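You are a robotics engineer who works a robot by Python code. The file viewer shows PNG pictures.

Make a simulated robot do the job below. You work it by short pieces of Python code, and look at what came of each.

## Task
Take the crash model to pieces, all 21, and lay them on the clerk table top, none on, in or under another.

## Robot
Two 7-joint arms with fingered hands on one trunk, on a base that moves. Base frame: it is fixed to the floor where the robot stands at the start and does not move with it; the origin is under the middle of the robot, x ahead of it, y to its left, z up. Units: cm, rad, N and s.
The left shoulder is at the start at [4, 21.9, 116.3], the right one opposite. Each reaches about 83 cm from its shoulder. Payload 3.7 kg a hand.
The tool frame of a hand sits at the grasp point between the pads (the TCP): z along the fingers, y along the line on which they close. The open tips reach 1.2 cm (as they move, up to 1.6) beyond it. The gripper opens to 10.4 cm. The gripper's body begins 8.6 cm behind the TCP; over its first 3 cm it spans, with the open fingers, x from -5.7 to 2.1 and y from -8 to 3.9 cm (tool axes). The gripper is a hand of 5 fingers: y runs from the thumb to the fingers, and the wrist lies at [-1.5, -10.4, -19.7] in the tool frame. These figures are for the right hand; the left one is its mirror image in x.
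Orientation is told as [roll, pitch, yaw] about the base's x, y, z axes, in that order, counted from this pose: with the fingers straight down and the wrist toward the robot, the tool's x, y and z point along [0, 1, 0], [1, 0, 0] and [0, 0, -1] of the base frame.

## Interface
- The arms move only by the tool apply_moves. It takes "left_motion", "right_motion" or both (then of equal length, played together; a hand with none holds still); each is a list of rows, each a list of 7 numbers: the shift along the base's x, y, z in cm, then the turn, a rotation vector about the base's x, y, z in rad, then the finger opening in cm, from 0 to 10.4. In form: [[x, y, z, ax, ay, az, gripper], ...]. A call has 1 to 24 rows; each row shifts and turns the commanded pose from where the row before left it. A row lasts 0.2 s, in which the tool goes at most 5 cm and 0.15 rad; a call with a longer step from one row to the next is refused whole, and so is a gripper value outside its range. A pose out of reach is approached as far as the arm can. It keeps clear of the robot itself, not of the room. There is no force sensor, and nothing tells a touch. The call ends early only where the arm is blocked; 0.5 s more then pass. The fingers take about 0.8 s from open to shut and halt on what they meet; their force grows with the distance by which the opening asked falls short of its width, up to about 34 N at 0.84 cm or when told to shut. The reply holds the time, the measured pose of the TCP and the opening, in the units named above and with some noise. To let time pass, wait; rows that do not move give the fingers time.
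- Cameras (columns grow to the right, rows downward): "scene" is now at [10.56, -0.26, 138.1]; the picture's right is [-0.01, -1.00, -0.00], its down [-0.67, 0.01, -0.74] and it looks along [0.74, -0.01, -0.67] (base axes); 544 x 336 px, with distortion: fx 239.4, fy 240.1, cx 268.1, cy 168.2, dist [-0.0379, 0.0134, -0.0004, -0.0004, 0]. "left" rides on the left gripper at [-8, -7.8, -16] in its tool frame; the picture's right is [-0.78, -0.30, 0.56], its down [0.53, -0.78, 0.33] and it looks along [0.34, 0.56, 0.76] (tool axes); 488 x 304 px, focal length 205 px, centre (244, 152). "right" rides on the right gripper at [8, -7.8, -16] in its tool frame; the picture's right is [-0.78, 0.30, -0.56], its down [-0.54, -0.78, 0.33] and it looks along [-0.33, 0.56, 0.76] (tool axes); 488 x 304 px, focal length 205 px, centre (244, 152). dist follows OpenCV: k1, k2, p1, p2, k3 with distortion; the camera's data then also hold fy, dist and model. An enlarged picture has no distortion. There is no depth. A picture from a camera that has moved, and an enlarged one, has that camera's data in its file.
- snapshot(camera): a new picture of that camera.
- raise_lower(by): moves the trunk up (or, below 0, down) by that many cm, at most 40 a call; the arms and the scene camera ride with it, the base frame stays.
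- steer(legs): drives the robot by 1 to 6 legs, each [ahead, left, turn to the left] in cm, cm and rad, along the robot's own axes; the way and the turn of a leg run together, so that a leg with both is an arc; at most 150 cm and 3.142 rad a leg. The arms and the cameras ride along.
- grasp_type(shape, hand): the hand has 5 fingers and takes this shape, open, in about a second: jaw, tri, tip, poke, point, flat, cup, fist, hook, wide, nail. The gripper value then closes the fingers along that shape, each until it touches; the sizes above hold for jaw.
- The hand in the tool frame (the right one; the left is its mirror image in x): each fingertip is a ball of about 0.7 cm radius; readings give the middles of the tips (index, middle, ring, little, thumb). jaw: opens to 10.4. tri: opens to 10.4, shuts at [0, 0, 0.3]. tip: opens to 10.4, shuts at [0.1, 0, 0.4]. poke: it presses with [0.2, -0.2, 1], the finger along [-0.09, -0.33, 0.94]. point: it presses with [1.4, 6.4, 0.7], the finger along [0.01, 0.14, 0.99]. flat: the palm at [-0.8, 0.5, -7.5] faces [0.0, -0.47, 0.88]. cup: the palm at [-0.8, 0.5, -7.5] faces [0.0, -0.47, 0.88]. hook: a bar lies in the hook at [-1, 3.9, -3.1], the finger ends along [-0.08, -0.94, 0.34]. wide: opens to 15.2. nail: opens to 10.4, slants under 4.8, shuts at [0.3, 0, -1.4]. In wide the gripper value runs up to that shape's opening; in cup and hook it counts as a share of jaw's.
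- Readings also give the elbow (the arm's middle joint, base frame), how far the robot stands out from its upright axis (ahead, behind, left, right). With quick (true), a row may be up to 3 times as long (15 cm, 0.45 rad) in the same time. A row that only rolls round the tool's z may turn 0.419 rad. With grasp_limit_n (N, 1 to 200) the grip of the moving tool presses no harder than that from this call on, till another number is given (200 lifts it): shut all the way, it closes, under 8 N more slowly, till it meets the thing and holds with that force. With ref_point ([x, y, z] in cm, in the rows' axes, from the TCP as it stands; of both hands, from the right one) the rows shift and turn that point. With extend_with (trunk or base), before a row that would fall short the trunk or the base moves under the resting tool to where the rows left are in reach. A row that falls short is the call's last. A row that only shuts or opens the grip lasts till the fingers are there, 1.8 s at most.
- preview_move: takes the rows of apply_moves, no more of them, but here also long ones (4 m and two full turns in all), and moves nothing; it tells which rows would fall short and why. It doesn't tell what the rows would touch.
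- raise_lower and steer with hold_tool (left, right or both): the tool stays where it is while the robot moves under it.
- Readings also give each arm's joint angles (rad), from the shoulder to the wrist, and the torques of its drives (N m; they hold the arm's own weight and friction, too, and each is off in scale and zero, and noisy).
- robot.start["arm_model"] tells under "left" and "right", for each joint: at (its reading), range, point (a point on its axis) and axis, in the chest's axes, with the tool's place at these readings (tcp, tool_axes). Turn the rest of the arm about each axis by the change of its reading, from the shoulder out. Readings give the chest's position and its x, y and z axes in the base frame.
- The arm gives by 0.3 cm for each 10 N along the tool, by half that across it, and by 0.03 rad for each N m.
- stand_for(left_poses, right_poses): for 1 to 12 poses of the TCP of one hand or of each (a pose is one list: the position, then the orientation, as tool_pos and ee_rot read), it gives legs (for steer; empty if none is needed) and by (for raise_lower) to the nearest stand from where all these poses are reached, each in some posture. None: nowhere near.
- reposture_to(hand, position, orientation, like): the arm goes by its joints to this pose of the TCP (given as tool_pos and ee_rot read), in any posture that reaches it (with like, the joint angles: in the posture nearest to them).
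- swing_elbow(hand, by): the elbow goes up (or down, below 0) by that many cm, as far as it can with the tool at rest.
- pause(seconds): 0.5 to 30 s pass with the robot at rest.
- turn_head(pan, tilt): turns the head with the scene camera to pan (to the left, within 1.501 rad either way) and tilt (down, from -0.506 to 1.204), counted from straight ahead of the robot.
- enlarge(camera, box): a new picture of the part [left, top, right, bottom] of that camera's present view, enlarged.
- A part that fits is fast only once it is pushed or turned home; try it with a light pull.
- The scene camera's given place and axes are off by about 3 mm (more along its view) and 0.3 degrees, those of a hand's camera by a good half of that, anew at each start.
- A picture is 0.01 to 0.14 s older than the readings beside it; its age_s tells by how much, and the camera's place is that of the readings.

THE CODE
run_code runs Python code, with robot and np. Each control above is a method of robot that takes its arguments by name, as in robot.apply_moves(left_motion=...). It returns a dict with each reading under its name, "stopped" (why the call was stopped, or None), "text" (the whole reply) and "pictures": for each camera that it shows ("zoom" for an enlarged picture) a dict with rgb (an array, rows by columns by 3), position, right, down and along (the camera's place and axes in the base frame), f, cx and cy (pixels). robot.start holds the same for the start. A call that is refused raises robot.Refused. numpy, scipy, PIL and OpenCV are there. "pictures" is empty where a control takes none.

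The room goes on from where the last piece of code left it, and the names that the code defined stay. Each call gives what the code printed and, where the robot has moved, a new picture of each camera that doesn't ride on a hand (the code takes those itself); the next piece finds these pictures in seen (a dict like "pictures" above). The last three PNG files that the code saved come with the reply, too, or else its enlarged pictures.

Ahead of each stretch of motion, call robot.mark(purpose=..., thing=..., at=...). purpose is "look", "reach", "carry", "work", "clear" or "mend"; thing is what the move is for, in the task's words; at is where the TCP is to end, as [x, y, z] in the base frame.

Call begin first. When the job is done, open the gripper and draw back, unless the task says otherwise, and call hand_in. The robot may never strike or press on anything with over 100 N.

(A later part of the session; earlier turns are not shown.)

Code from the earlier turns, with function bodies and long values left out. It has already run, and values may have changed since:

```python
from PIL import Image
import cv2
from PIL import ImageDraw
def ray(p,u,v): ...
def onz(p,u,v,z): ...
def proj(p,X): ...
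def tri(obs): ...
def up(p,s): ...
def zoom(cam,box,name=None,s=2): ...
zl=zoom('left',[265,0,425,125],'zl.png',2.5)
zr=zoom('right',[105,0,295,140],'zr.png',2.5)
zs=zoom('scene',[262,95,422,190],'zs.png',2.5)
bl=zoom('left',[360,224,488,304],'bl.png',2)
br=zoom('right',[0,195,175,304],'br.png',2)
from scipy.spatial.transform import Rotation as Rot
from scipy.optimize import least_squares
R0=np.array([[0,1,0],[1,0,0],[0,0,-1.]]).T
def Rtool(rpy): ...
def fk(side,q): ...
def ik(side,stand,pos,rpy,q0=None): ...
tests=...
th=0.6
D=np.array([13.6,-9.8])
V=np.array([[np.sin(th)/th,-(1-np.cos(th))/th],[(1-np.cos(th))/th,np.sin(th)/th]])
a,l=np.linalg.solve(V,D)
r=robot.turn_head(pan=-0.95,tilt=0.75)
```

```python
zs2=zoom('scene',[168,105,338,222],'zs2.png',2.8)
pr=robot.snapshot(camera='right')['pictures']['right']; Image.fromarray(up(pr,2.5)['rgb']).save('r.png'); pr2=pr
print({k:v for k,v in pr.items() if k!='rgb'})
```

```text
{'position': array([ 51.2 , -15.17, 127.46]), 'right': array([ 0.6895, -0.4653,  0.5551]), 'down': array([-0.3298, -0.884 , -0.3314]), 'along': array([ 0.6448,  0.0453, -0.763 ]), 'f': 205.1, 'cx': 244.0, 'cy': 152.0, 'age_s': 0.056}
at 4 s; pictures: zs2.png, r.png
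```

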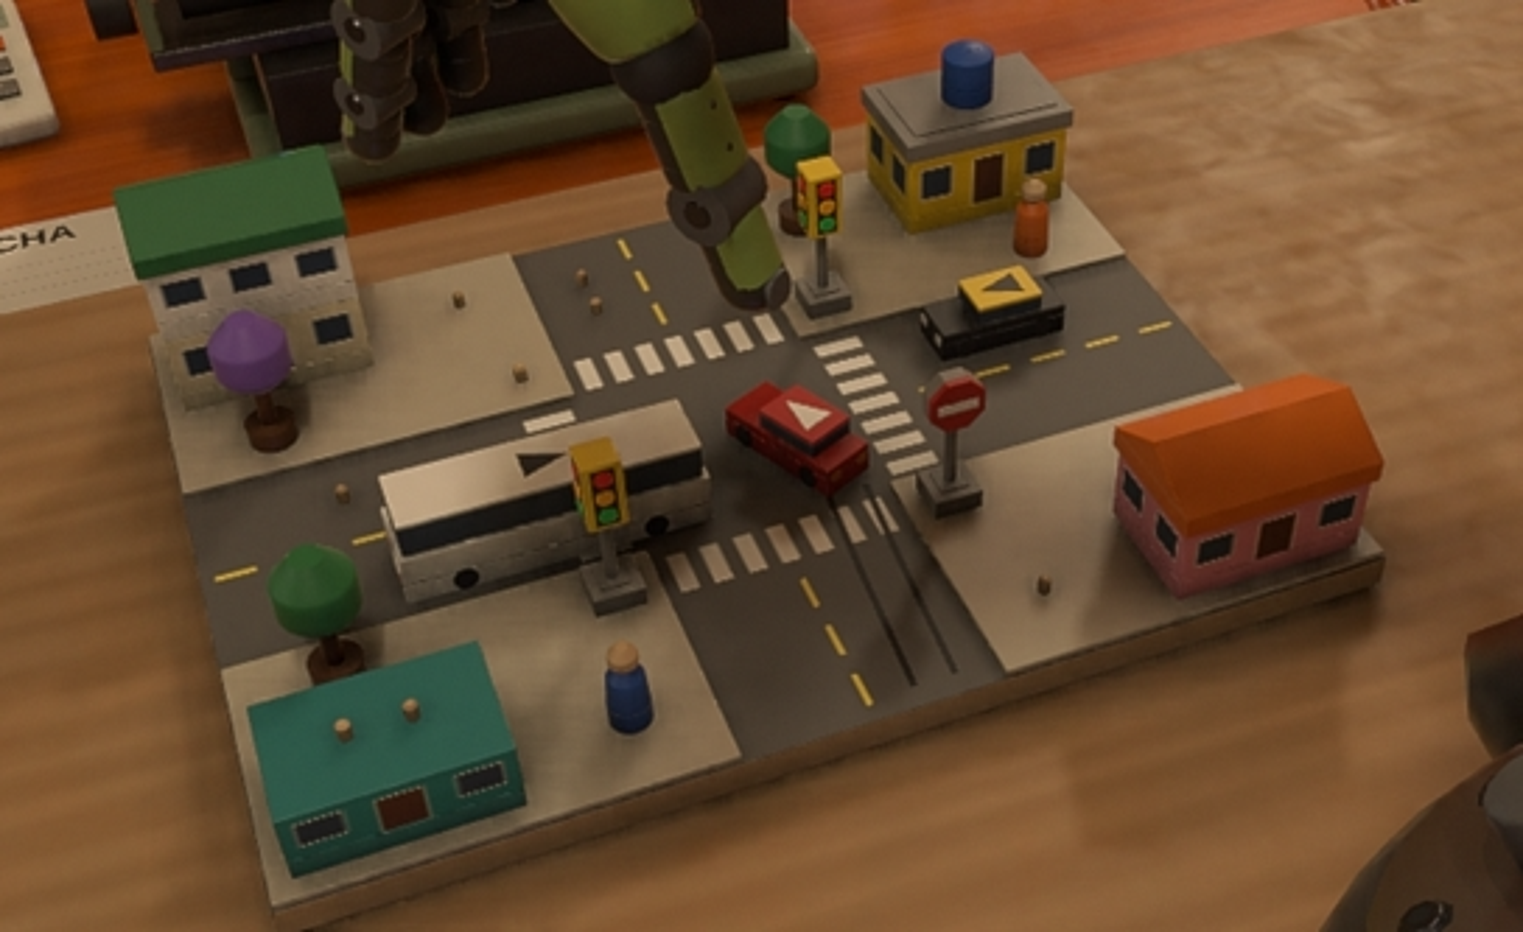

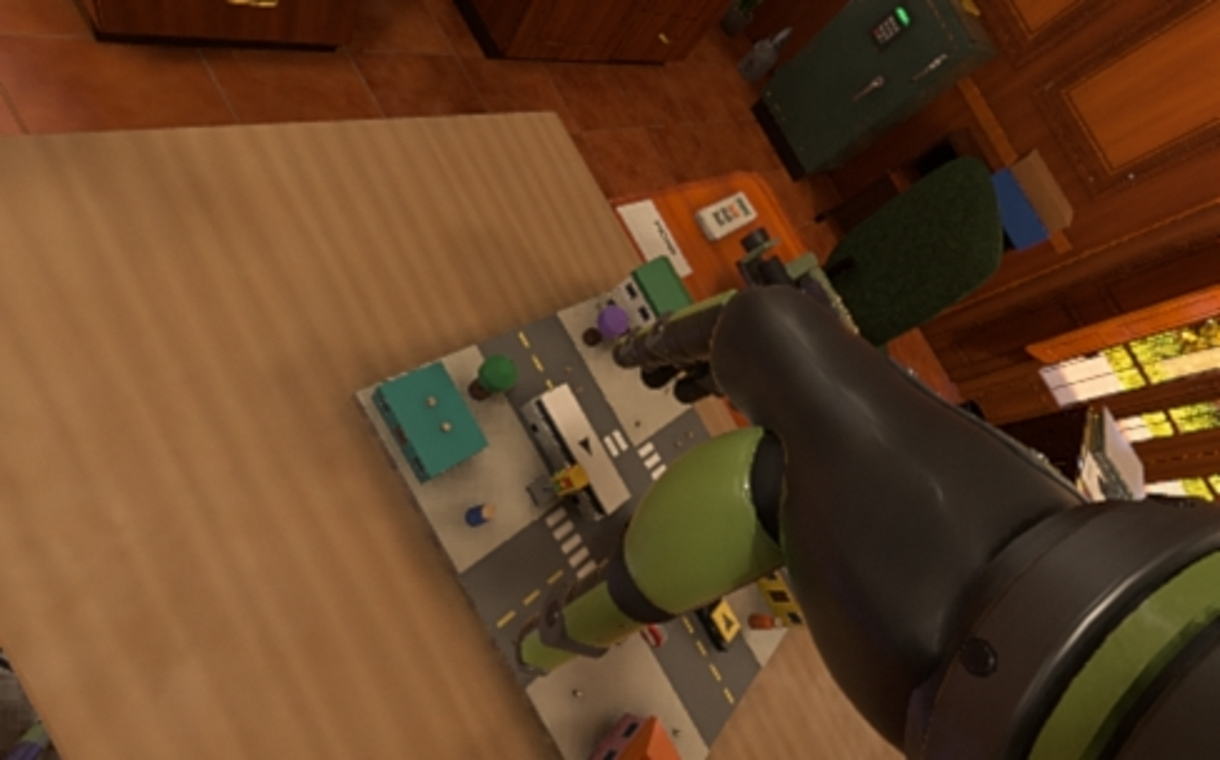

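```python
zr2=zoom('right',[120,95,330,304],'zr2.png',3.2)
print(zr2['rgb'].shape)
za=zoom('scene',[170,118,230,170],'za.png',2.5)
zb=zoom('scene',[245,105,305,157],'zb.png',2.5)
```

```text
(972, 1561, 3)
at 4 s; pictures: zr2.png, za.png, zb.png
```

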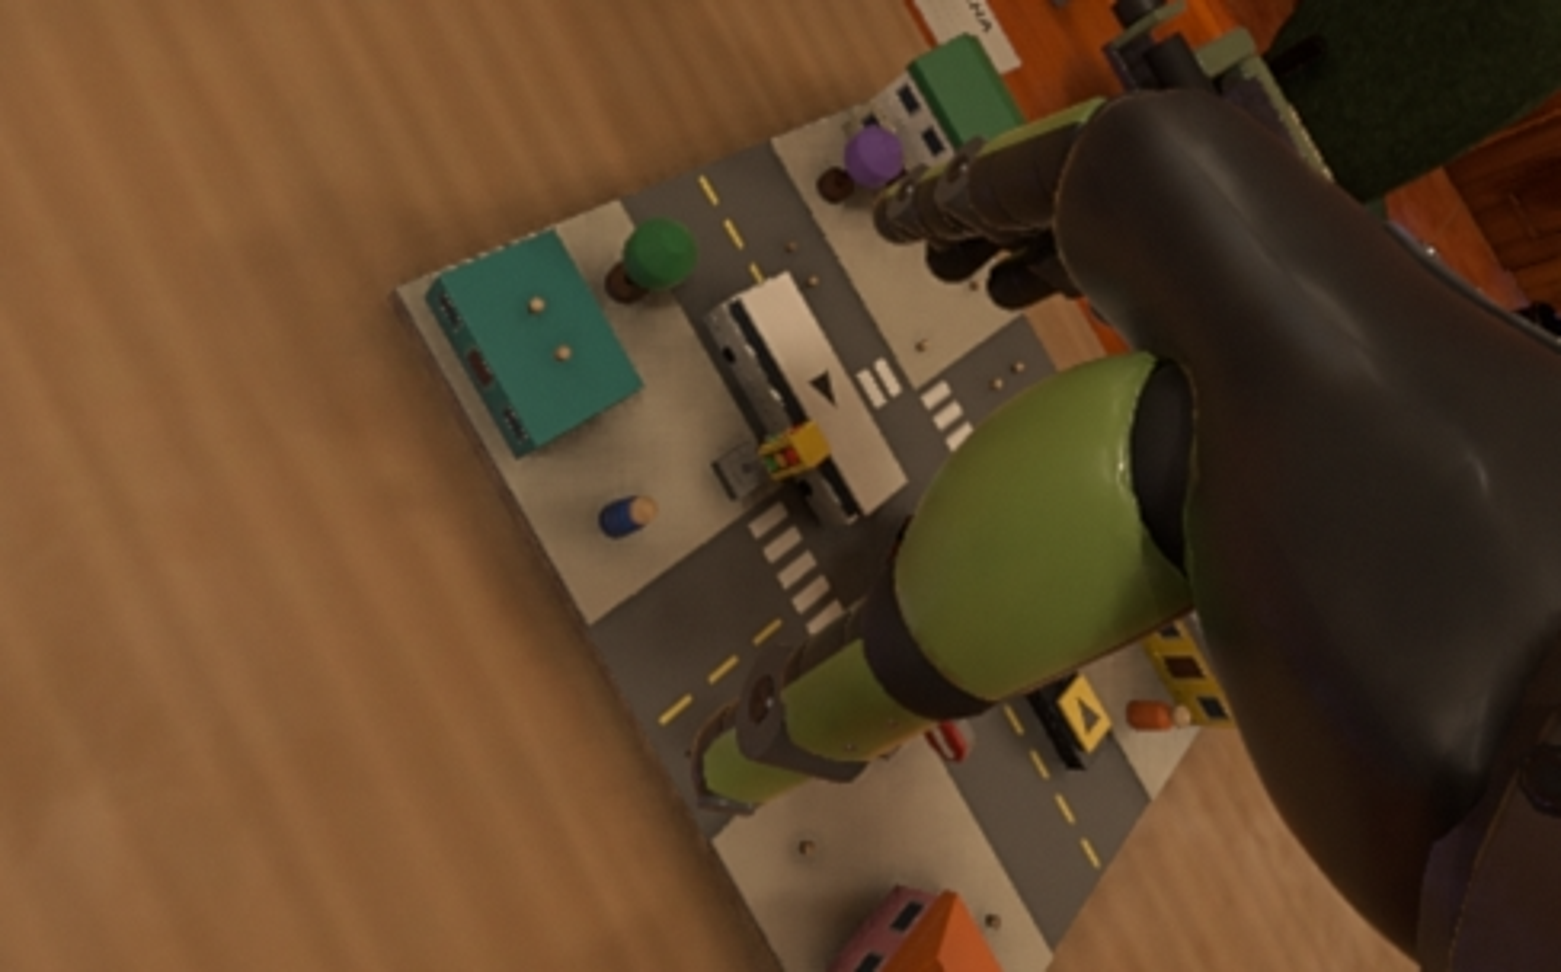

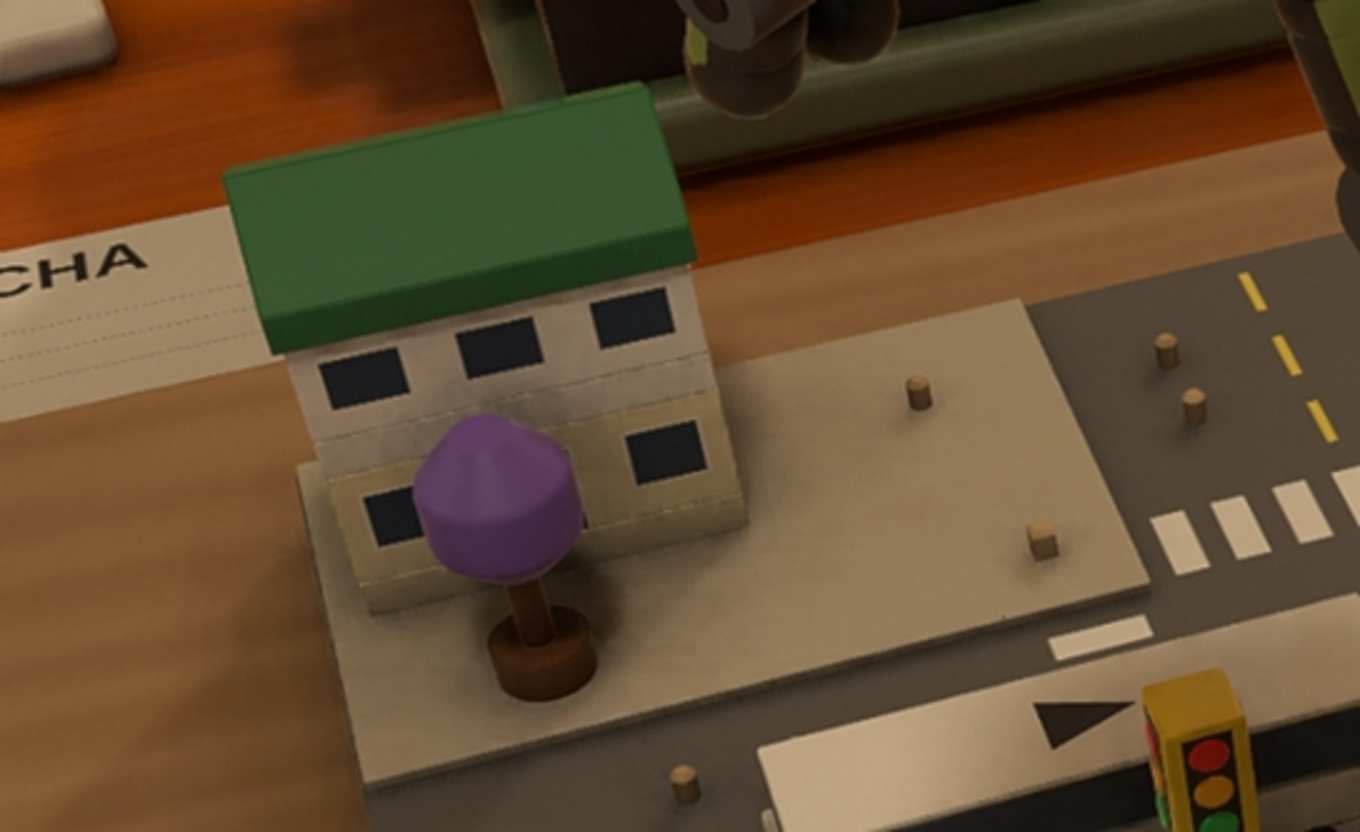

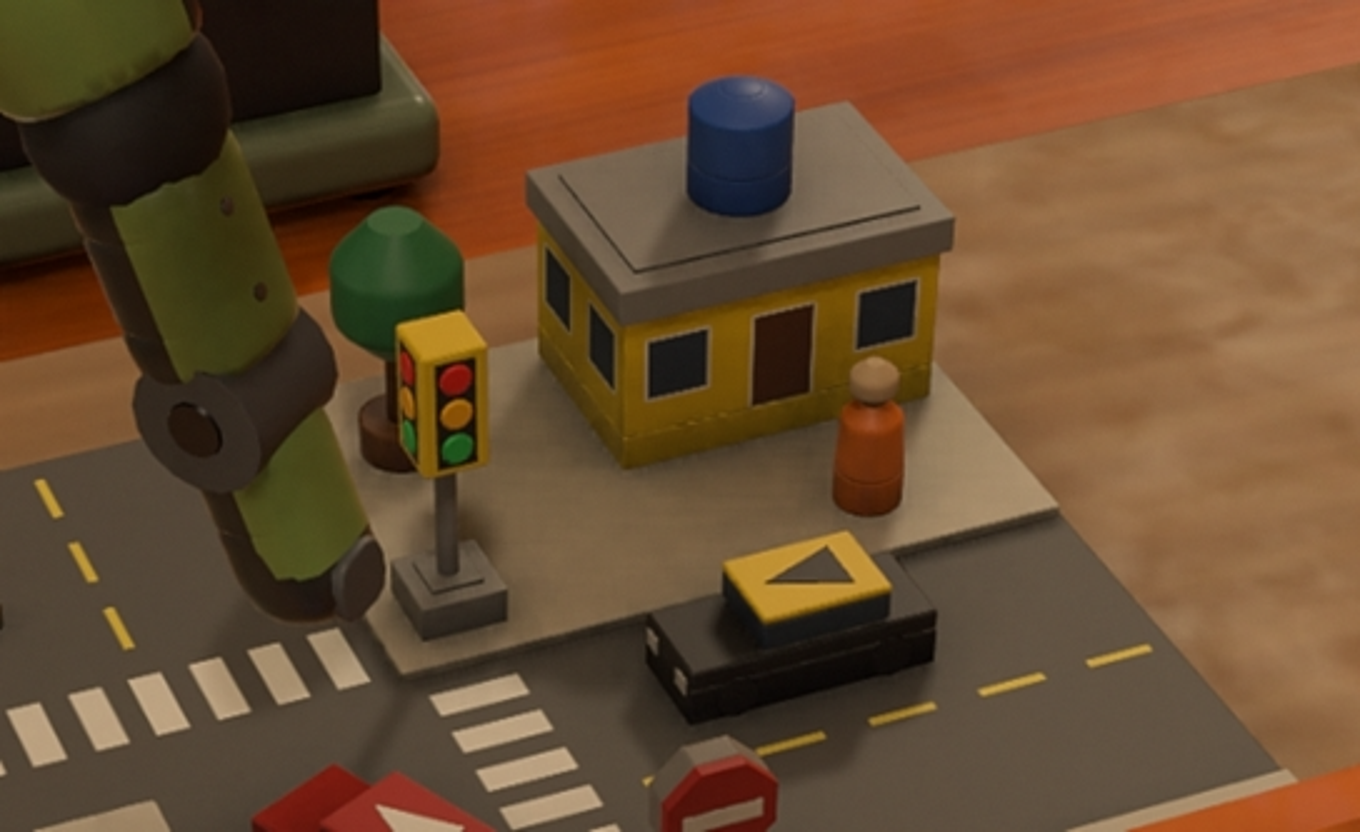

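```python
def ycent(p,u,v,rad=26):
    im=p['rgb'].astype(float); h,w=im.shape[:2]
    u0,v0=int(u),int(v); x0,x1,y0,y1=max(u0-rad,0),min(u0+rad,w),max(v0-rad,0),min(v0+rad,h)
    s=im[y0:y1,x0:x1]; y=(s[...,0]+s[...,1])/2-s[...,2]
    t=(np.median(y)+y.max())/2
    n,lab=cv2.connectedComponents((y>t).astype(np.uint8))
    yy,xx=np.nonzero(lab>0); i=np.argmin((xx+x0-u)**2+(yy+y0-v)**2); k=lab[yy[i],xx[i]]
    yy,xx=np.nonzero(lab==k); return xx.mean()+x0+.5,yy.mean()+y0+.5
views=dict(zs=(zs,'scene','s1'),zl=(zl,'left','l1'),zr=(zr,'right','r1'),zs2=(zs2,'scene','s2'),zr2=(zr2,'right','r2'),za=(za,'scene','s2'),zb=(zb,'scene','s2'))
dash={
'n1':dict(zs=(711,663),zl=(1101,343),zr=(596,496),zs2=(862,689),zr2=(675,709)),
'n2':dict(zs=(690,617),zl=(1039,308),zr=(617,461),zs2=(835,639),zr2=(723,669)),
'n3':dict(zs=(671,574),zl=(981,275),zr=(636,428),zs2=(810,592),zr2=(767,632)),
'f1':dict(zs=(553,316),zl=(657,90),zr=(751,233),zs2=(659,313)),
'f2':dict(zs=(540,286),zl=(622,70),zr=(764,211),zs2=(642,280)),
'f3':dict(zs=(527,257),zl=(587,49),zr=(777,189),zs2=(625,248)),
'L1':dict(zs=(150,454),zl=(391,500),zs2=(236,574),zr2=(708,190)),
'L2':dict(zl=(441,460),zr2=(734,234)),
'R1':dict(zs=(1054,417),zr=(972,538),zs2=(1154,327),zr2=(1091,853)),
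'R2':dict(zs=(995,419),zr=(939,512),zs2=(1101,341),zr2=(1065,808)),
'R3':dict(zs=(937,422),zr=(905,486),zs2=(1047,356),zr2=(1039,765))}
OBS={}
for k,d in dash.items():
    OBS['d_'+k]={vn:ycent(views[vn][0],*uv) for vn,uv in d.items()}
OBS.update({
'cornerNL':dict(zs=(160,712),zl=(578,744),zr=(117,196),zs2=(272,906),zr2=(396,290)),
'kerbL':dict(zs=(588,689),zl=(985,461),zr=(488,443),zs2=(740,755),zr2=(589,623)),
'kerbR':dict(zs=(857,676),zr=(681,575),zs2=(1005,669),zr2=(713,842)),
'kerbFR':dict(zs=(1031,345),zr=(1005,491),zs2=(1125,254),zr2=(1151,799),zb=(1058,509)),
'tealFR':dict(zs=(398,624),zl=(765,546),zr=(352,281),zs2=(518,746),zr2=(537,446)),
'tealFL':dict(zs=(178,633),zl=(575,681),zr=(157,139),zs2=(276,812),zr2=(441,275)),
'tealBL':dict(zs=(170,545),zl=(492,602),zr=(233,80),zs2=(248,706),zr2=(554,231)),
'tealBR':dict(zs=(373,536),zl=(671,465),zr=(411,213),zs2=(477,643),zr2=(644,383)),
'bluehead':dict(zs=(504,575),zl=(836,419),zr=(477,312),zs2=(622,657),zr2=(642,510)),
'TL1top':dict(zs=(513,390),zl=(743,236),zr=(589,192),zs2=(596,455),zr2=(811,443)),
'TL2top':dict(zs=(749,198),zr=(906,243),zb=(443,337)),
'orhead':dict(zs=(952,266),zr=(1000,404),zb=(874,381),zr2=(1181,716)),
'busFL':dict(zs=(305,431),zl=(537,401),zr=(446,115),zs2=(395,530),zr2=(741,295)),
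'busBL':dict(zs=(299,388),zl=(499,364),zr=(477,85),zs2=(378,477),zr2=(788,272)),
'busFR':dict(zs=(595,423),zl=(814,182),zr=(667,286),zs2=(702,447),zr2=(865,515)),
'busBR':dict(zs=(580,379),zl=(759,151),zr=(688,253),zs2=(679,401),zr2=(907,481)),
'tank':dict(zs=(912,122),zr=(1047,296),zb=(741,92)),
'stop':dict(zs=(858,428),zr=(817,423),zs2=(958,407)),
'grFR':dict(zs=(304,160),zl=(366,154),za=(690,223)),
'grFL':dict(zs=(117,166),zl=(213,284),za=(263,317),zr2=(914,62)),
'grRidgeL':dict(zs=(112,113),zl=(169,236),za=(225,182)),
'greyFL':dict(zs=(829,197),zr=(954,312),zb=(621,292)),
'greyFR':dict(zs=(1008,192),zr=(1063,395),zb=(954,217)),
'greyBL':dict(zs=(793,142),zr=(985,257),zb=(527,172)),
'greyBR':dict(zs=(963,137),zr=(1079,342),zb=(848,101)),
'tree1top':dict(zs=(246,426),zl=(503,460),zr=(347,38),zs2=(311,555)),
'tree2top':dict(zs=(729,151),zr=(931,215),zb=(397,221)),
'ptreetop':dict(zs=(201,235),zl=(322,290),za=(487,431)),
})
def corr(p,d):
    q=dict(p); Rc=np.array([p['right'],p['down'],p['along']],float).T
    U,_,Vt=np.linalg.svd(Rc); Rc=U@Vt
    Rn=Rc@Rot.from_rotvec(d[3:]).as_matrix()
    q['position']=np.array(p['position'])+Rc@d[:3]; q['right'],q['down'],q['along']=Rn.T
    return q
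def BA(OBS,views):
    names=list(OBS); cams=['scene','left','right']; shots=sorted({v[2] for v in views.values()})
    X0=np.array([tri([(views[vn][0],*uv) for vn,uv in OBS[n].items()])[0] for n in names])
    sg={'scene':np.r_[.25,.25,.4,[.004]*3],'left':np.r_[.14,.14,.2,[.0025]*3],'right':np.r_[.14,.14,.2,[.0025]*3]}
    ss=np.r_[[.05]*3,[.0012]*3]
    def unpack(x):
        C=x[:18].reshape(3,6); Sx=x[18:18+6*len(shots)].reshape(-1,6); X=x[18+6*len(shots):-1].reshape(-1,3); return C,Sx,X,x[-1]
    def f(x):
        C,Sx,X,zr_=unpack(x); res=[(C[i]/sg[c]) for i,c in enumerate(cams)]+[(Sx/ss).ravel()]
        for vn,(p,c,s) in views.items():
            idx=[i for i,n in enumerate(names) if vn in OBS[n]]
            if not idx: continue
            q=corr(p,C[cams.index(c)]+Sx[shots.index(s)])
            uv=np.array([OBS[names[i]][vn] for i in idx]); sig=np.array([.0005 if names[i].startswith('d_') else .0012 for i in idx])*p['f']
            res.append(((proj(q,X[idx])-uv)/sig[:,None]).ravel())
        res.append(np.array([(X[i,2]-zr_)/.01 for i,n in enumerate(names) if n.startswith('d_')]))
        return np.concatenate(res)
    s=least_squares(f,np.r_[np.zeros(18+6*len(shots)),X0.ravel(),86.3],loss='soft_l1',f_scale=2,x_scale='jac')
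    C,Sx,X,zr_=unpack(s.x)
    cov=np.linalg.inv(s.jac.T@s.jac); sd=np.sqrt(np.diag(cov))
    print('rms',np.sqrt(np.mean(s.fun**2)),'zroad',zr_,sd[-1],'sd pt',sd[-4:-1])
    return dict(zip(cams,C)),dict(zip(shots,Sx)),dict(zip(names,X))
CAL,SH,PT=BA(OBS,views)
np.set_printoptions(suppress=True,precision=3)
print(CAL,SH)
for k,v in PT.items(): print(k,v.round(2))
```

```text
rms 0.8464956718862282 zroad 86.1023561581913 0.23666523415698285 sd pt [0.47737639 0.14549049 0.37307704]
{'scene': array([0.18 , 0.485, 0.278, 0.   , 0.003, 0.001]), 'left': array([-0.096,  0.036, -0.254, -0.   ,  0.001,  0.001]), 'right': array([ 0.031, -0.054,  0.144,  0.001,  0.001, -0.001])} {'l1': array([-0.012,  0.005, -0.014, -0.   ,  0.   ,  0.   ]), 'r1': array([-0.009, -0.   ,  0.022,  0.   , -0.   , -0.   ]), 'r2': array([ 0.013, -0.007, -0.013,  0.   ,  0.   ,  0.   ]), 's1': array([ 0.01 ,  0.027,  0.018, -0.001, -0.   ,  0.   ]), 's2': array([-0.004, -0.012, -0.014,  0.001,  0.   , -0.   ])}
d_n1 [ 65.54 -26.06  86.1 ]
d_n2 [ 68.17 -25.93  86.1 ]
d_n3 [ 70.8 -25.8  86.1]
d_f1 [ 89.4  -24.86  86.1 ]
d_f2 [ 92.01 -24.73  86.1 ]
d_f3 [ 94.67 -24.59  86.1 ]
d_L1 [79.05 -5.52 86.1 ]
d_L2 [79.2  -8.13 86.1 ]
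d_R1 [ 81.16 -45.1   86.1 ]
d_R2 [ 81.02 -42.49  86.1 ]
d_R3 [ 80.87 -39.89  86.1 ]
cornerNL [62.99 -5.15 86.36]
kerbL [ 63.89 -21.    86.45]
kerbR [ 64.37 -31.15  86.54]
kerbFR [ 86.26 -45.9   86.42]
tealFR [ 64.28 -13.66  89.2 ]
tealFL [63.76 -5.99 89.54]
tealBL [68.91 -5.68 89.37]
tealBR [ 69.38 -13.35  89.34]
bluehead [ 66.73 -17.86  89.63]
TL1top [ 72.74 -18.75  93.59]
TL2top [ 87.37 -31.77  93.43]
orhead [ 88.26 -42.13  89.46]
busFL [ 75.54 -11.57  89.69]
busBL [ 78.39 -11.51  89.84]
busFR [ 75.95 -23.24  89.89]
busBR [ 78.95 -23.11  89.9 ]
tank [ 93.28 -40.69  93.88]
stop [ 73.13 -32.52  91.55]
grFR [ 88.81 -12.46  94.43]
grFL [88.91 -4.45 94.16]
grRidgeL [92.92 -4.18 94.83]
greyFL [ 91.61 -37.28  90.48]
greyFR [ 91.48 -45.33  91.03]
greyBL [ 96.61 -36.89  91.09]
greyBR [ 96.66 -44.95  91.32]
tree1top [71.39 -8.58 92.92]
tree2top [ 92.65 -32.42  92.82]
ptreetop [85.72 -7.91 92.71]
at 4 s; pictures: none, as the robot has not moved
```

```python
CV={vn:corr(p,CAL[c]+SH[s]) for vn,(p,c,s) in views.items()}
BC=np.array([80.10,-25.32]); BY=0.0504
def Rz2(a): return np.array([[np.cos(a),-np.sin(a)],[np.sin(a),np.cos(a)]])
def toB(X): X=np.array(X,float); return np.r_[Rz2(-BY)@(X[:2]-BC),X[2:]]
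def frB(X): X=np.array(X,float); return np.r_[Rz2(BY)@X[:2]+BC,X[2:]]
def vert(p,foot,top,z0):
    F=onz(p,*foot,z0); o,d=ray(p,*top); t=((F[:2]-o[:2])@d[:2])/(d[:2]@d[:2]); return toB(F).round(2),round((o+d*t)[2],2)
zs_,zs2_,za_,zb_=CV['zs'],CV['zs2'],CV['za'],CV['zb']
for k in ['cornerNL','kerbL','kerbR','kerbFR','tealFR','tealFL','tealBL','tealBR','bluehead','TL1top','TL2top','orhead','busFL','busBL','busFR','busBR','tank','stop','tree1top','tree2top','ptreetop']: print(k,toB(PT[k]).round(2))
ZS=86.4
print('yellow FL',vert(zb_,(626,467),(623,325),ZS),'FR',vert(zb_,(929,395),(939,255),ZS),'BL',vert(zb_,(539,355),(538,225),ZS))
print('tall FR',vert(za_,(748,523),(718,391),ZS),vert(za_,(748,523),(690,265),ZS),'FL',vert(za_,(373,614),(330,480),ZS),vert(za_,(373,614),(285,354),ZS))
print('pink FL',vert(zs2_,(1177,598),(1184,535),ZS),'FR',vert(zs2_,(1357,541),(1370,482),ZS),'BL',vert(zs2_,(1114,510),(1117,455),ZS))
print('teal FL',vert(zs2_,(293,874),(276,812),ZS),'FR',vert(zs2_,(526,804),(518,746),ZS))
print('taxi',vert(zb_,(690,723),(692,680),86.1),vert(zb_,(934,659),(936,611),86.1),vert(zb_,(646,660),(647,616),86.1))
print('TL2 foot',vert(zb_,(423,640),(423,610),ZS),vert(zb_,(507,619),(507,590),ZS),vert(zb_,(392,591),(392,563),ZS))
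print('table z by board corner', vert(zs2_,(1383,548),(1380,582),ZS), vert(zs_,(160,712),(161,742),ZS))
zc=zoom('scene',[252,140,332,190],'zc.png',2.5); zc_=corr(zc,CAL['scene']+SH['s2'])
zd=zoom('scene',[180,152,270,218],'zd.png',2.5); zd_=corr(zd,CAL['scene']+SH['s2'])
```

```text
cornerNL [-16.07  21.01  86.36]
kerbL [-15.97   5.13  86.45]
kerbR [-16.01  -5.03  86.54]
kerbFR [  5.11 -20.87  86.42]
tealFR [-15.21  12.44  89.2 ]
tealFL [-15.34  20.13  89.54]
tealBL [-10.19  20.18  89.37]
tealBR [-10.11  12.49  89.34]
bluehead [-12.98   8.12  89.63]
TL1top [-7.02  6.94 93.59]
TL2top [ 6.94 -6.81 93.43]
orhead [  7.3  -17.2   89.46]
busFL [-3.86 13.96 89.69]
busBL [-1.01 13.88 89.84]
busFR [-4.04  2.28 89.89]
busBR [-1.03  2.27 89.9 ]
tank [ 12.39 -16.01  93.88]
stop [-7.33 -6.84 91.55]
tree1top [-7.85 17.16 92.92]
tree2top [12.18 -7.72 92.82]
ptreetop [ 6.49 17.1  92.71]
yellow FL (array([ 10.31, -12.51,  86.4 ]), np.float64(90.23)) FR (array([ 10.28, -20.26,  86.4 ]), np.float64(90.21)) BL (array([ 15.34, -12.4 ,  86.4 ]), np.float64(89.97))
tall FR (array([10.17, 12.45, 86.4 ]), np.float64(89.88)) (array([10.17, 12.45, 86.4 ]), np.float64(93.01)) FL (array([10.14, 20.21, 86.4 ]), np.float64(89.91)) (array([10.14, 20.21, 86.4 ]), np.float64(93.04))
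pink FL (array([-15.08, -12.47,  86.4 ]), np.float64(89.65)) FR (array([-15.04, -20.37,  86.4 ]), np.float64(89.47)) BL (array([ -9.92, -12.52,  86.4 ]), np.float64(89.26))
teal FL (array([-15.11,  20.2 ,  86.4 ]), np.float64(89.58)) FR (array([-15.21,  12.47,  86.4 ]), np.float64(89.39))
taxi (array([  1.51, -10.24,  86.1 ]), np.float64(87.26)) (array([  1.52, -16.04,  86.1 ]), np.float64(87.4)) (array([  3.87, -10.23,  86.1 ]), np.float64(87.3))
TL2 foot (array([ 6.01, -5.87, 86.4 ]), np.float64(87.21)) (array([ 6.01, -7.84, 86.4 ]), np.float64(87.19)) (array([ 7.92, -5.87, 86.4 ]), np.float64(87.16))
table z by board corner (array([-15.75, -21.08,  86.4 ]), np.float64(84.61)) (array([-16.14,  21.08,  86.4 ]), np.float64(84.85))
at 4 s; pictures: zc.png, zd.png
```

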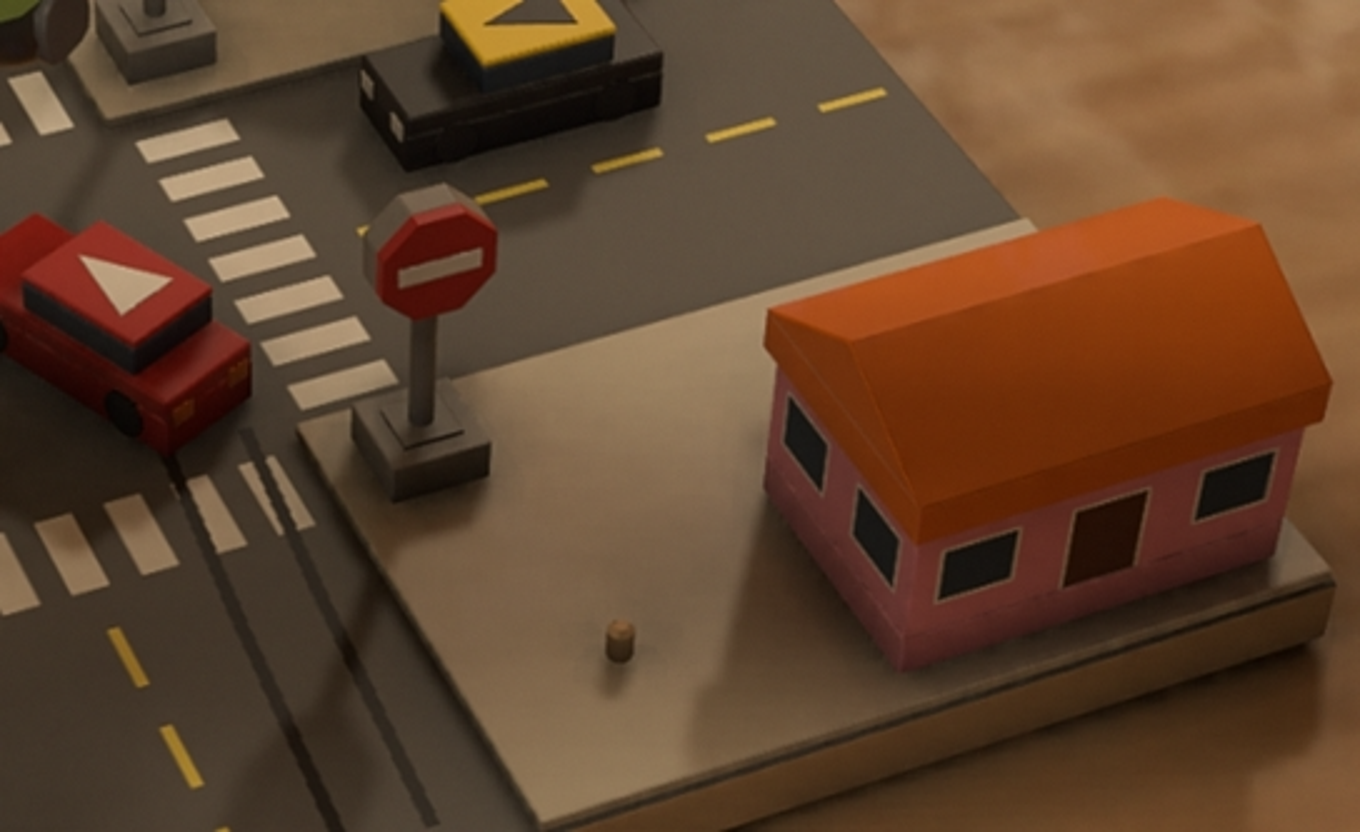

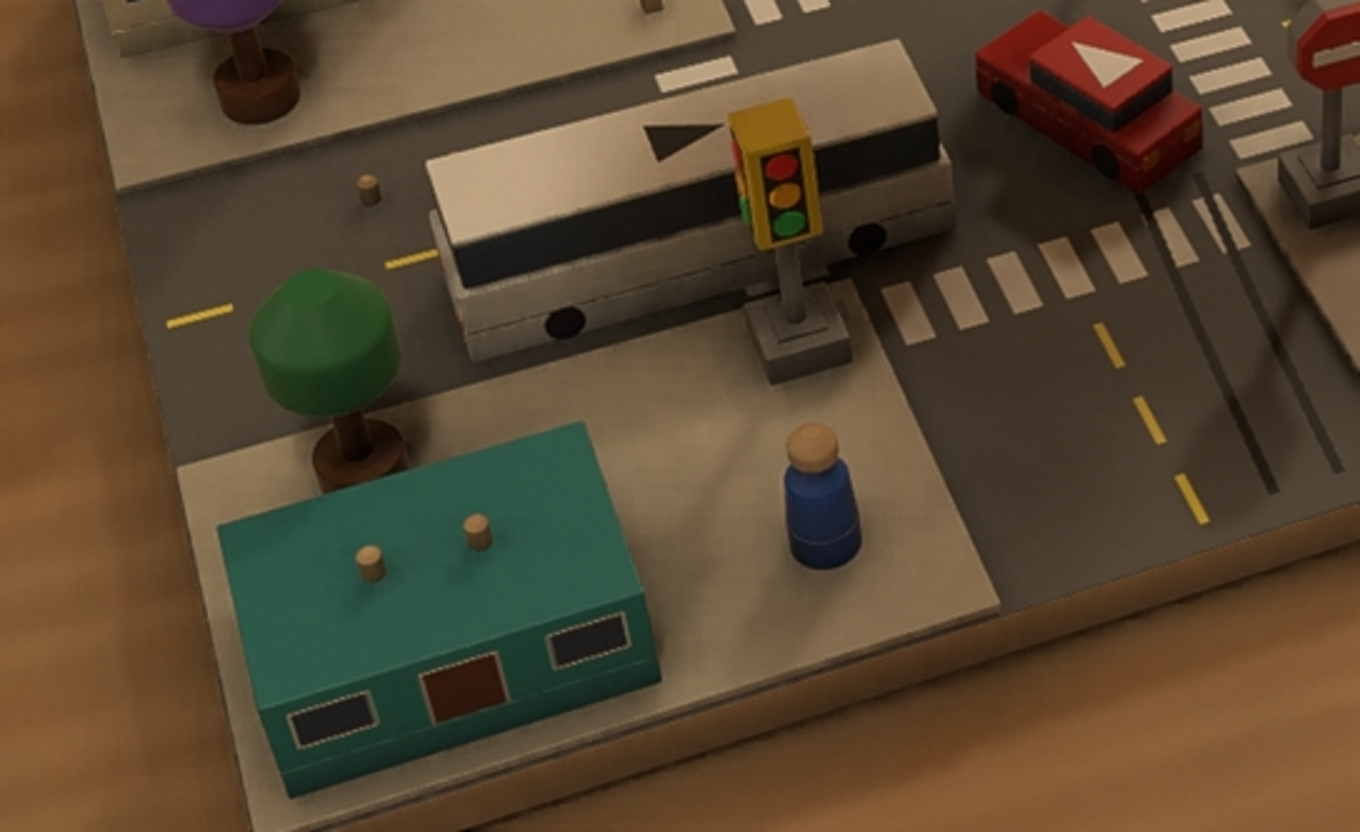

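```python
ZR=86.1; ZS=86.4
print('car',vert(zc_,(168,457),(168,415),ZR),vert(zc_,(251,392),(251,345),ZR),vert(zd_,(978,92),(977,54),ZR))
print('stop',vert(zc_,(393,502),(392,471),ZS),vert(zc_,(490,473),(491,443),ZS),vert(zc_,(352,438),(352,407),ZS))
print('pink',vert(zc_,(901,671),(906,540),ZS),vert(zc_,(1275,556),(1305,427),ZS),vert(zc_,(765,487),(777,365),ZS))
print('bus',vert(zd_,(476,362),(465,292),ZR),vert(zd_,(955,230),(950,158),ZR))
# primitives: ('box',dx,dy,z0,z1,ox,oy) / ('cyl',r0,r1,z0,z1); z relative to the piece's bottom
def house(h): return [('box',5.1,7.75,0,h,0,0)]
def gable(): return [('box',5.5,8.15,0,.8,0,0),('box',.05,8.15,.8,2.9,0,0)]
TREE=[('cyl',1,1,0,.85),('cyl',.35,.35,.85,3.3),('cyl',1.42,1.5,3.3,4.9),('cyl',1.5,.5,4.9,6.4)]
TL=[('box',2,2,0,.8,0,0),('cyl',.25,.25,.8,4.2),('box',1.25,1.35,4.2,7.1,0,0)]
FIG=[('cyl',.78,.66,0,2.5),('cyl',.52,.52,2.7,3.6)]
CAR=[('box',2.4,5.8,0,1.3,0,0),('box',2.05,2.9,1.3,2.2,0,-.4)]
M={ # board-frame x,y, bottom z, yaw, shape
'teal':[-12.68,16.33,ZS,0,house(3.0)],
'pink':[-12.6,-16.4,ZS,0,house(3.2)],
'oroof':[-12.6,-16.4,ZS+3.2,0,gable()],
'yellow':[12.8,-16.35,ZS,0,house(3.8)],
'grey':[12.8,-16.35,ZS+3.8,0,[('box',5.5,8.15,0,.85,0,0)]],
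'tank':[12.8,-16.35,ZS+4.65,0,[('cyl',1.15,1.15,0,2.5)]],
'beige':[12.7,16.33,ZS,0,house(3.5)],
'white':[12.7,16.33,ZS+3.5,0,house(3.2)],
'groof':[12.7,16.33,ZS+6.7,0,gable()],
'tree1':[-7.85,17.16,ZS,0,TREE],'tree2':[12.2,-7.72,ZS,0,TREE],'ptree':[6.5,17.1,ZS,0,TREE],
'TL1':[-7.0,6.93,ZS,0,TL],'TL2':[6.97,-6.85,ZS,0,TL],
'stop':[-6.95,-6.87,ZS,0,[('box',2,2,0,.8,0,0),('cyl',.25,.25,.8,4.),('box',.8,2.3,4.0,6.3,0,0)]],
'blue':[-12.98,8.12,ZS,0,FIG],'orange':[7.3,-17.2,ZS,0,FIG],
'bus':[-2.5,8.1,ZR,0,[('box',3.2,12,0,2.2,0,0),('box',2.95,11.6,2.2,3.7,0,0)]],
'taxi':[2.7,-13.14,ZR,0,CAR],'car':[-2.0,-2.5,ZR,-1.05,CAR]}
POS={k:np.r_[frB(v[:3]),v[3]+BY] for k,v in M.items()}
def wires(k,pose=None):
    x,y,z,a=POS[k] if pose is None else pose; L=[]
    for s in M[k][4]:
        if s[0]=='box':
            c=np.array([[-1,-1],[1,-1],[1,1],[-1,1],[-1,-1]])*[s[1]/2,s[2]/2]+s[5:7]; lo=np.c_[c,[s[3]]*5];hi=np.c_[c,[s[4]]*5]
            L+=[lo,hi]+[np.array([lo[i],hi[i]]) for i in range(4)]
        else:
            t=np.linspace(0,2*np.pi,21)
            L+=[np.c_[r*np.cos(t),r*np.sin(t),[zz]*21] for r,zz in ((s[1],s[3]),(s[2],s[4]))]
    return [np.c_[l[:,:2]@Rz2(a).T+[x,y],l[:,2]+z] for l in L]
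def overlay(p,name,keys=None,extra=None):
    im=Image.fromarray(p['rgb']).copy(); d=ImageDraw.Draw(im)
    for k in (M if keys is None else keys):
        for l in wires(k):
            if ((l-p['position'])@p['along']).min()>1: d.line([tuple(u) for u in proj(p,l)],fill=(0,255,255),width=1)
    for X in (extra or []):
        u,v=proj(p,X)[0]; d.ellipse([u-3,v-3,u+3,v+3],outline=(255,0,255))
    im.save(name)
overlay(zs2_,'o1.png'); overlay(CV['zl'],'o2.png'); overlay(CV['zr'],'o3.png')
```

```text
car (array([-4.69, -2.57, 86.1 ]), np.float64(87.17)) (array([-3.59, -4.71, 86.1 ]), np.float64(87.3)) (array([ 0.56, -0.11, 86.1 ]), np.float64(87.39))
stop (array([-7.73, -5.87, 86.4 ]), np.float64(87.19)) (array([-7.7 , -7.87, 86.4 ]), np.float64(87.16)) (array([-5.83, -5.86, 86.4 ]), np.float64(87.19))
pink (array([-15.17, -12.48,  86.4 ]), np.float64(89.59)) (array([-15.2 , -20.24,  86.4 ]), np.float64(89.6)) (array([-10.  , -12.46,  86.4 ]), np.float64(89.44))
bus (array([-4.13, 14.04, 86.1 ]), np.float64(88.39)) (array([-4.15,  2.12, 86.1 ]), np.float64(88.5))
at 4 s; pictures: o1.png, o2.png, o3.png
```

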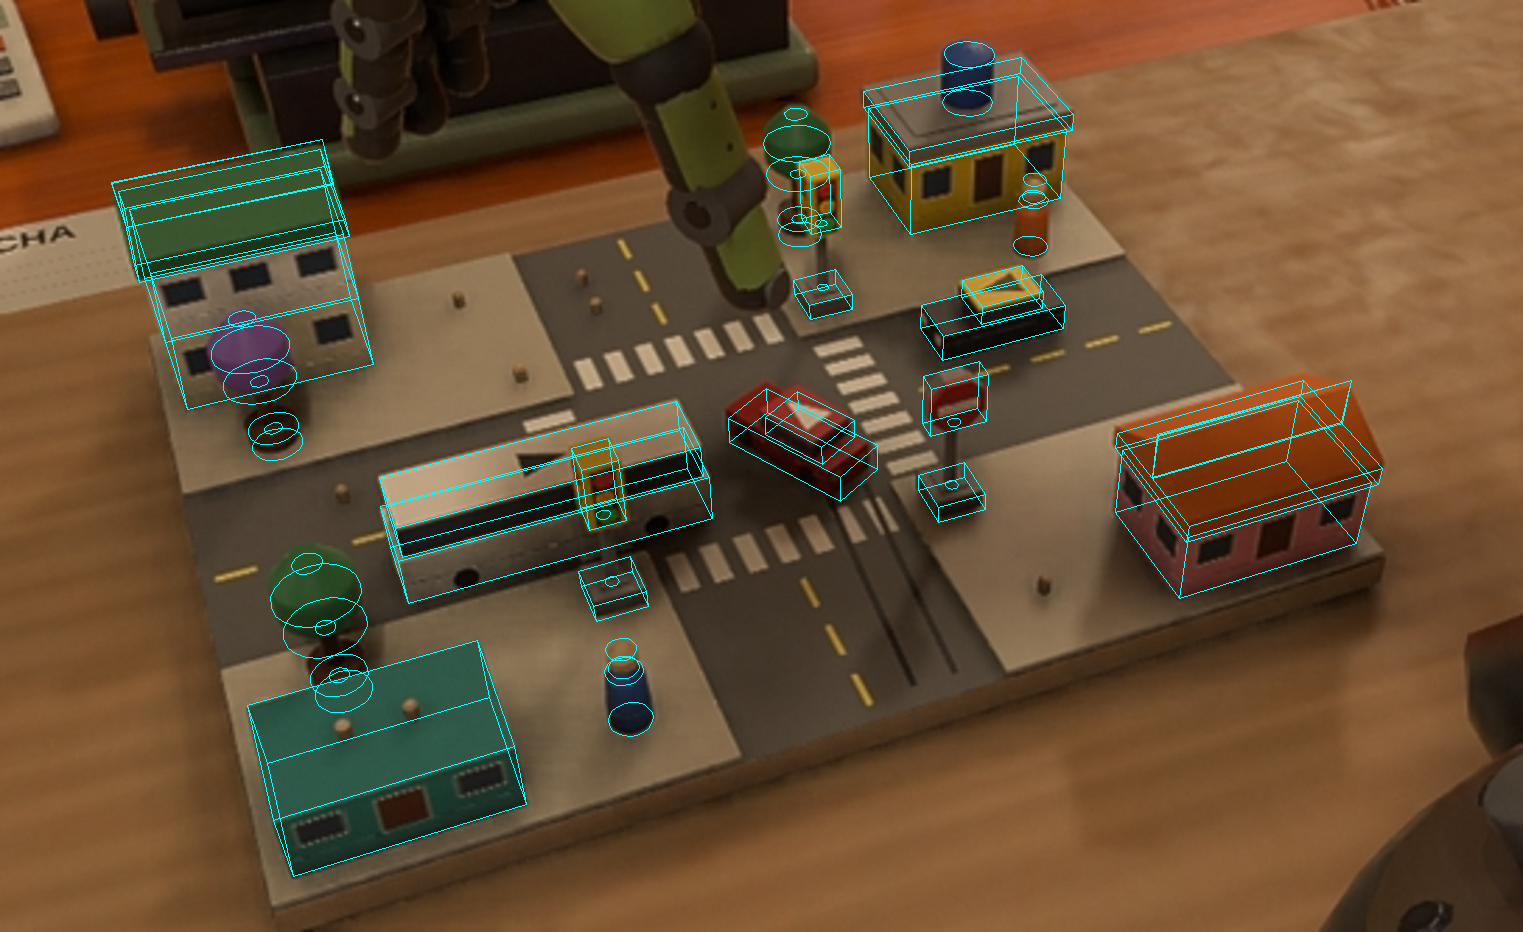

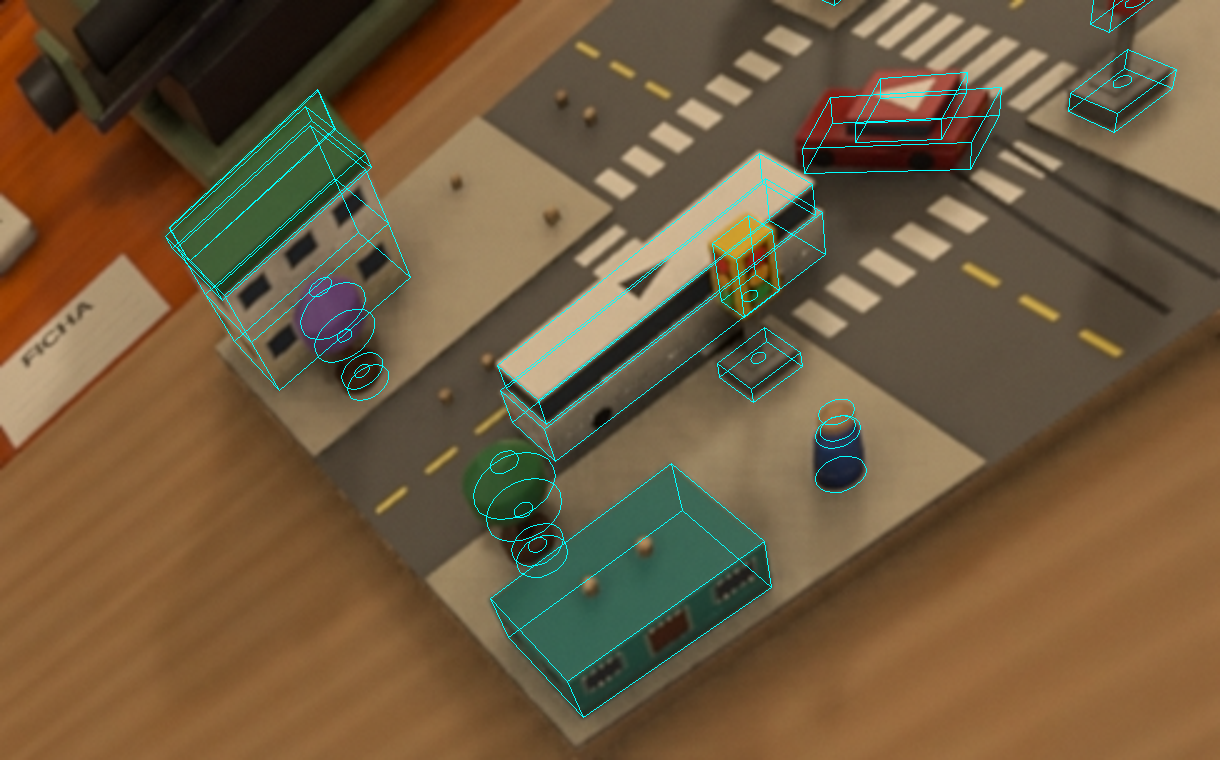

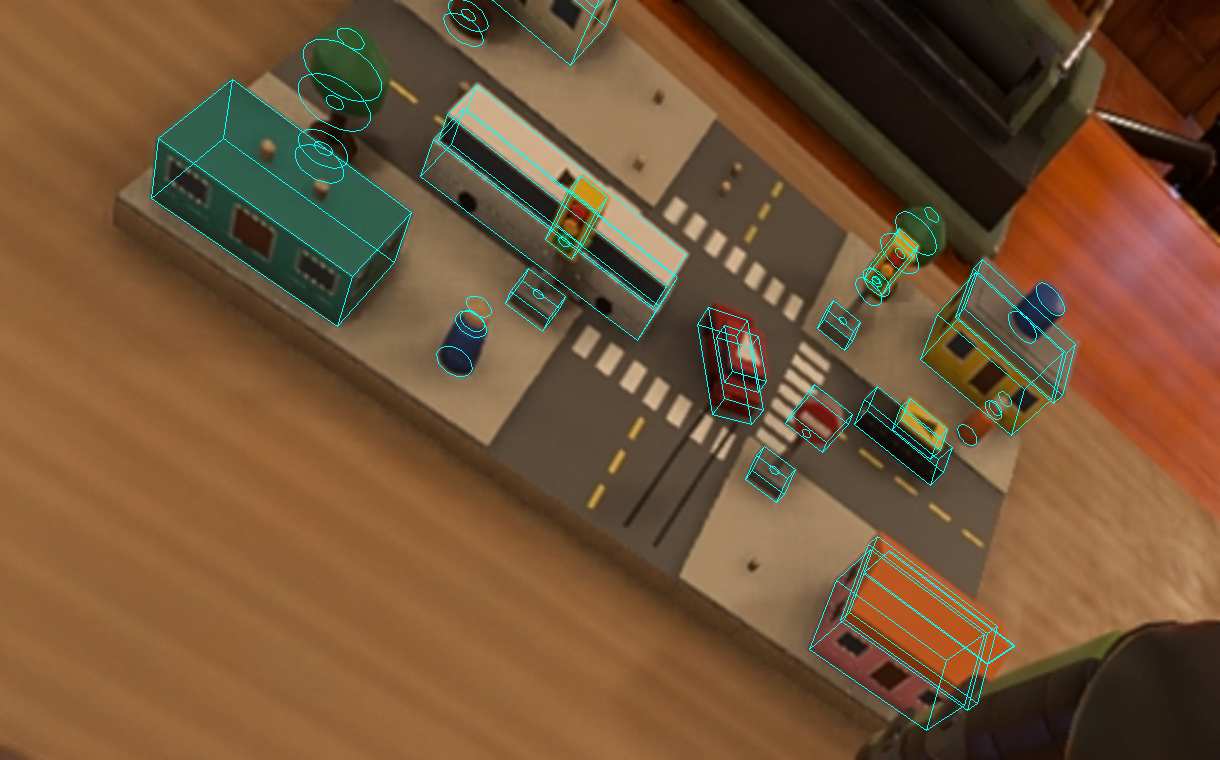

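```python
TREE[:]=[('cyl',1,1,0,.85),('cyl',.35,.35,.85,3.2),('cyl',1.38,1.5,3.2,4.6),('cyl',1.5,.5,4.6,6.0)]
M['tree1'][:2]=[-7.05,17.1]; M['ptree'][:2]=[6.95,17.1]; M['tree2'][:2]=[12.7,-7.8]
M['car'][:2]=[-1.52,-2.41]; M['car'][3]=-1.133
M['TL1'][:2]=[-6.82,6.92]; M['stop'][:2]=[-6.78,-6.87]; M['blue'][:2]=[-12.85,8.15]
for k in ('oroof','groof'): M[k][4]=[('box',5.5,8.15,0,.95,0,0),('box',.05,8.15,.95,2.6,0,0)]
M['stop'][4][2]=('box',.8,2.3,3.8,6.05,0,0)
POS={k:np.r_[frB(v[:3]),v[3]+BY] for k,v in M.items()}
overlay(zs2_,'o1.png')
robot.mark(purpose='reach',thing='traffic light',at=[73,-18.7,92.5])
r=robot.grasp_type(shape='tip',hand='right'); print(r['text'])
pr=robot.snapshot(camera='right')['pictures']['right']; Image.fromarray(up(pr,2.5)['rgb']).save('r.png')
z=zoom('scene',[180,20,330,160],'s.png',2)
```

```text
time_s: 4.8
left_tool_pos: [45.91, 22.78, 117.45]
left_ee_rot: [0.002, 0.003, 0.61]
left_opening: 10.33
left_shape: jaw
left_fingertips: [[-0.58, 5.84, 0.33], [1.11, 5.89, 0.43], [2.75, 6.0, -0.02], [4.31, 5.7, -1.97], [0.01, -5.86, 0.14]]
left_joint angles: [1.85, 0.517, -1.176, 1.887, 1.325, -1.857, 1.271]
left_joint torques: [13.58, 0.44, 5.07, -1.99, -0.61, 0.24, 0.15]
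left_elbow: [18.4, 37.87, 124.91]
right_tool_pos: [62.07, -17.06, 111.61]
right_ee_rot: [0.002, 0.001, 0.609]
right_opening: 9.75
right_shape: tip
right_fingertips: [[-0.06, 5.75, 0.26], [-0.92, -0.41, -4.55], [-2.5, -0.64, -5.3], [-3.61, -0.91, -5.48], [0.0, -5.86, 0.12]]
right_joint angles: [0.833, 1.415, -0.126, 2.279, 1.496, -1.719, 0.728]
right_joint torques: [5.66, 6.48, 4.95, -1.32, -0.54, 0.5, -0.04]
right_elbow: [51.21, -48.31, 114.42]
trunk travel left (down, up): [-40.0, 7.1]
robot x, y, heading: [13.29, -9.88, 0.607]
stands out: [52.8, 34.4, 42.9, 60.6]
chest position: [13.62, -9.78, 116.25]
chest axes: [[0.8193, 0.5734, -0.0013], [-0.5734, 0.8193, 0.0013], [0.0018, -0.0003, 1.0]]
head pan, tilt: [-0.949, 0.75]
at 6 s; pictures: scene, o1.png, r.png, s.png
```

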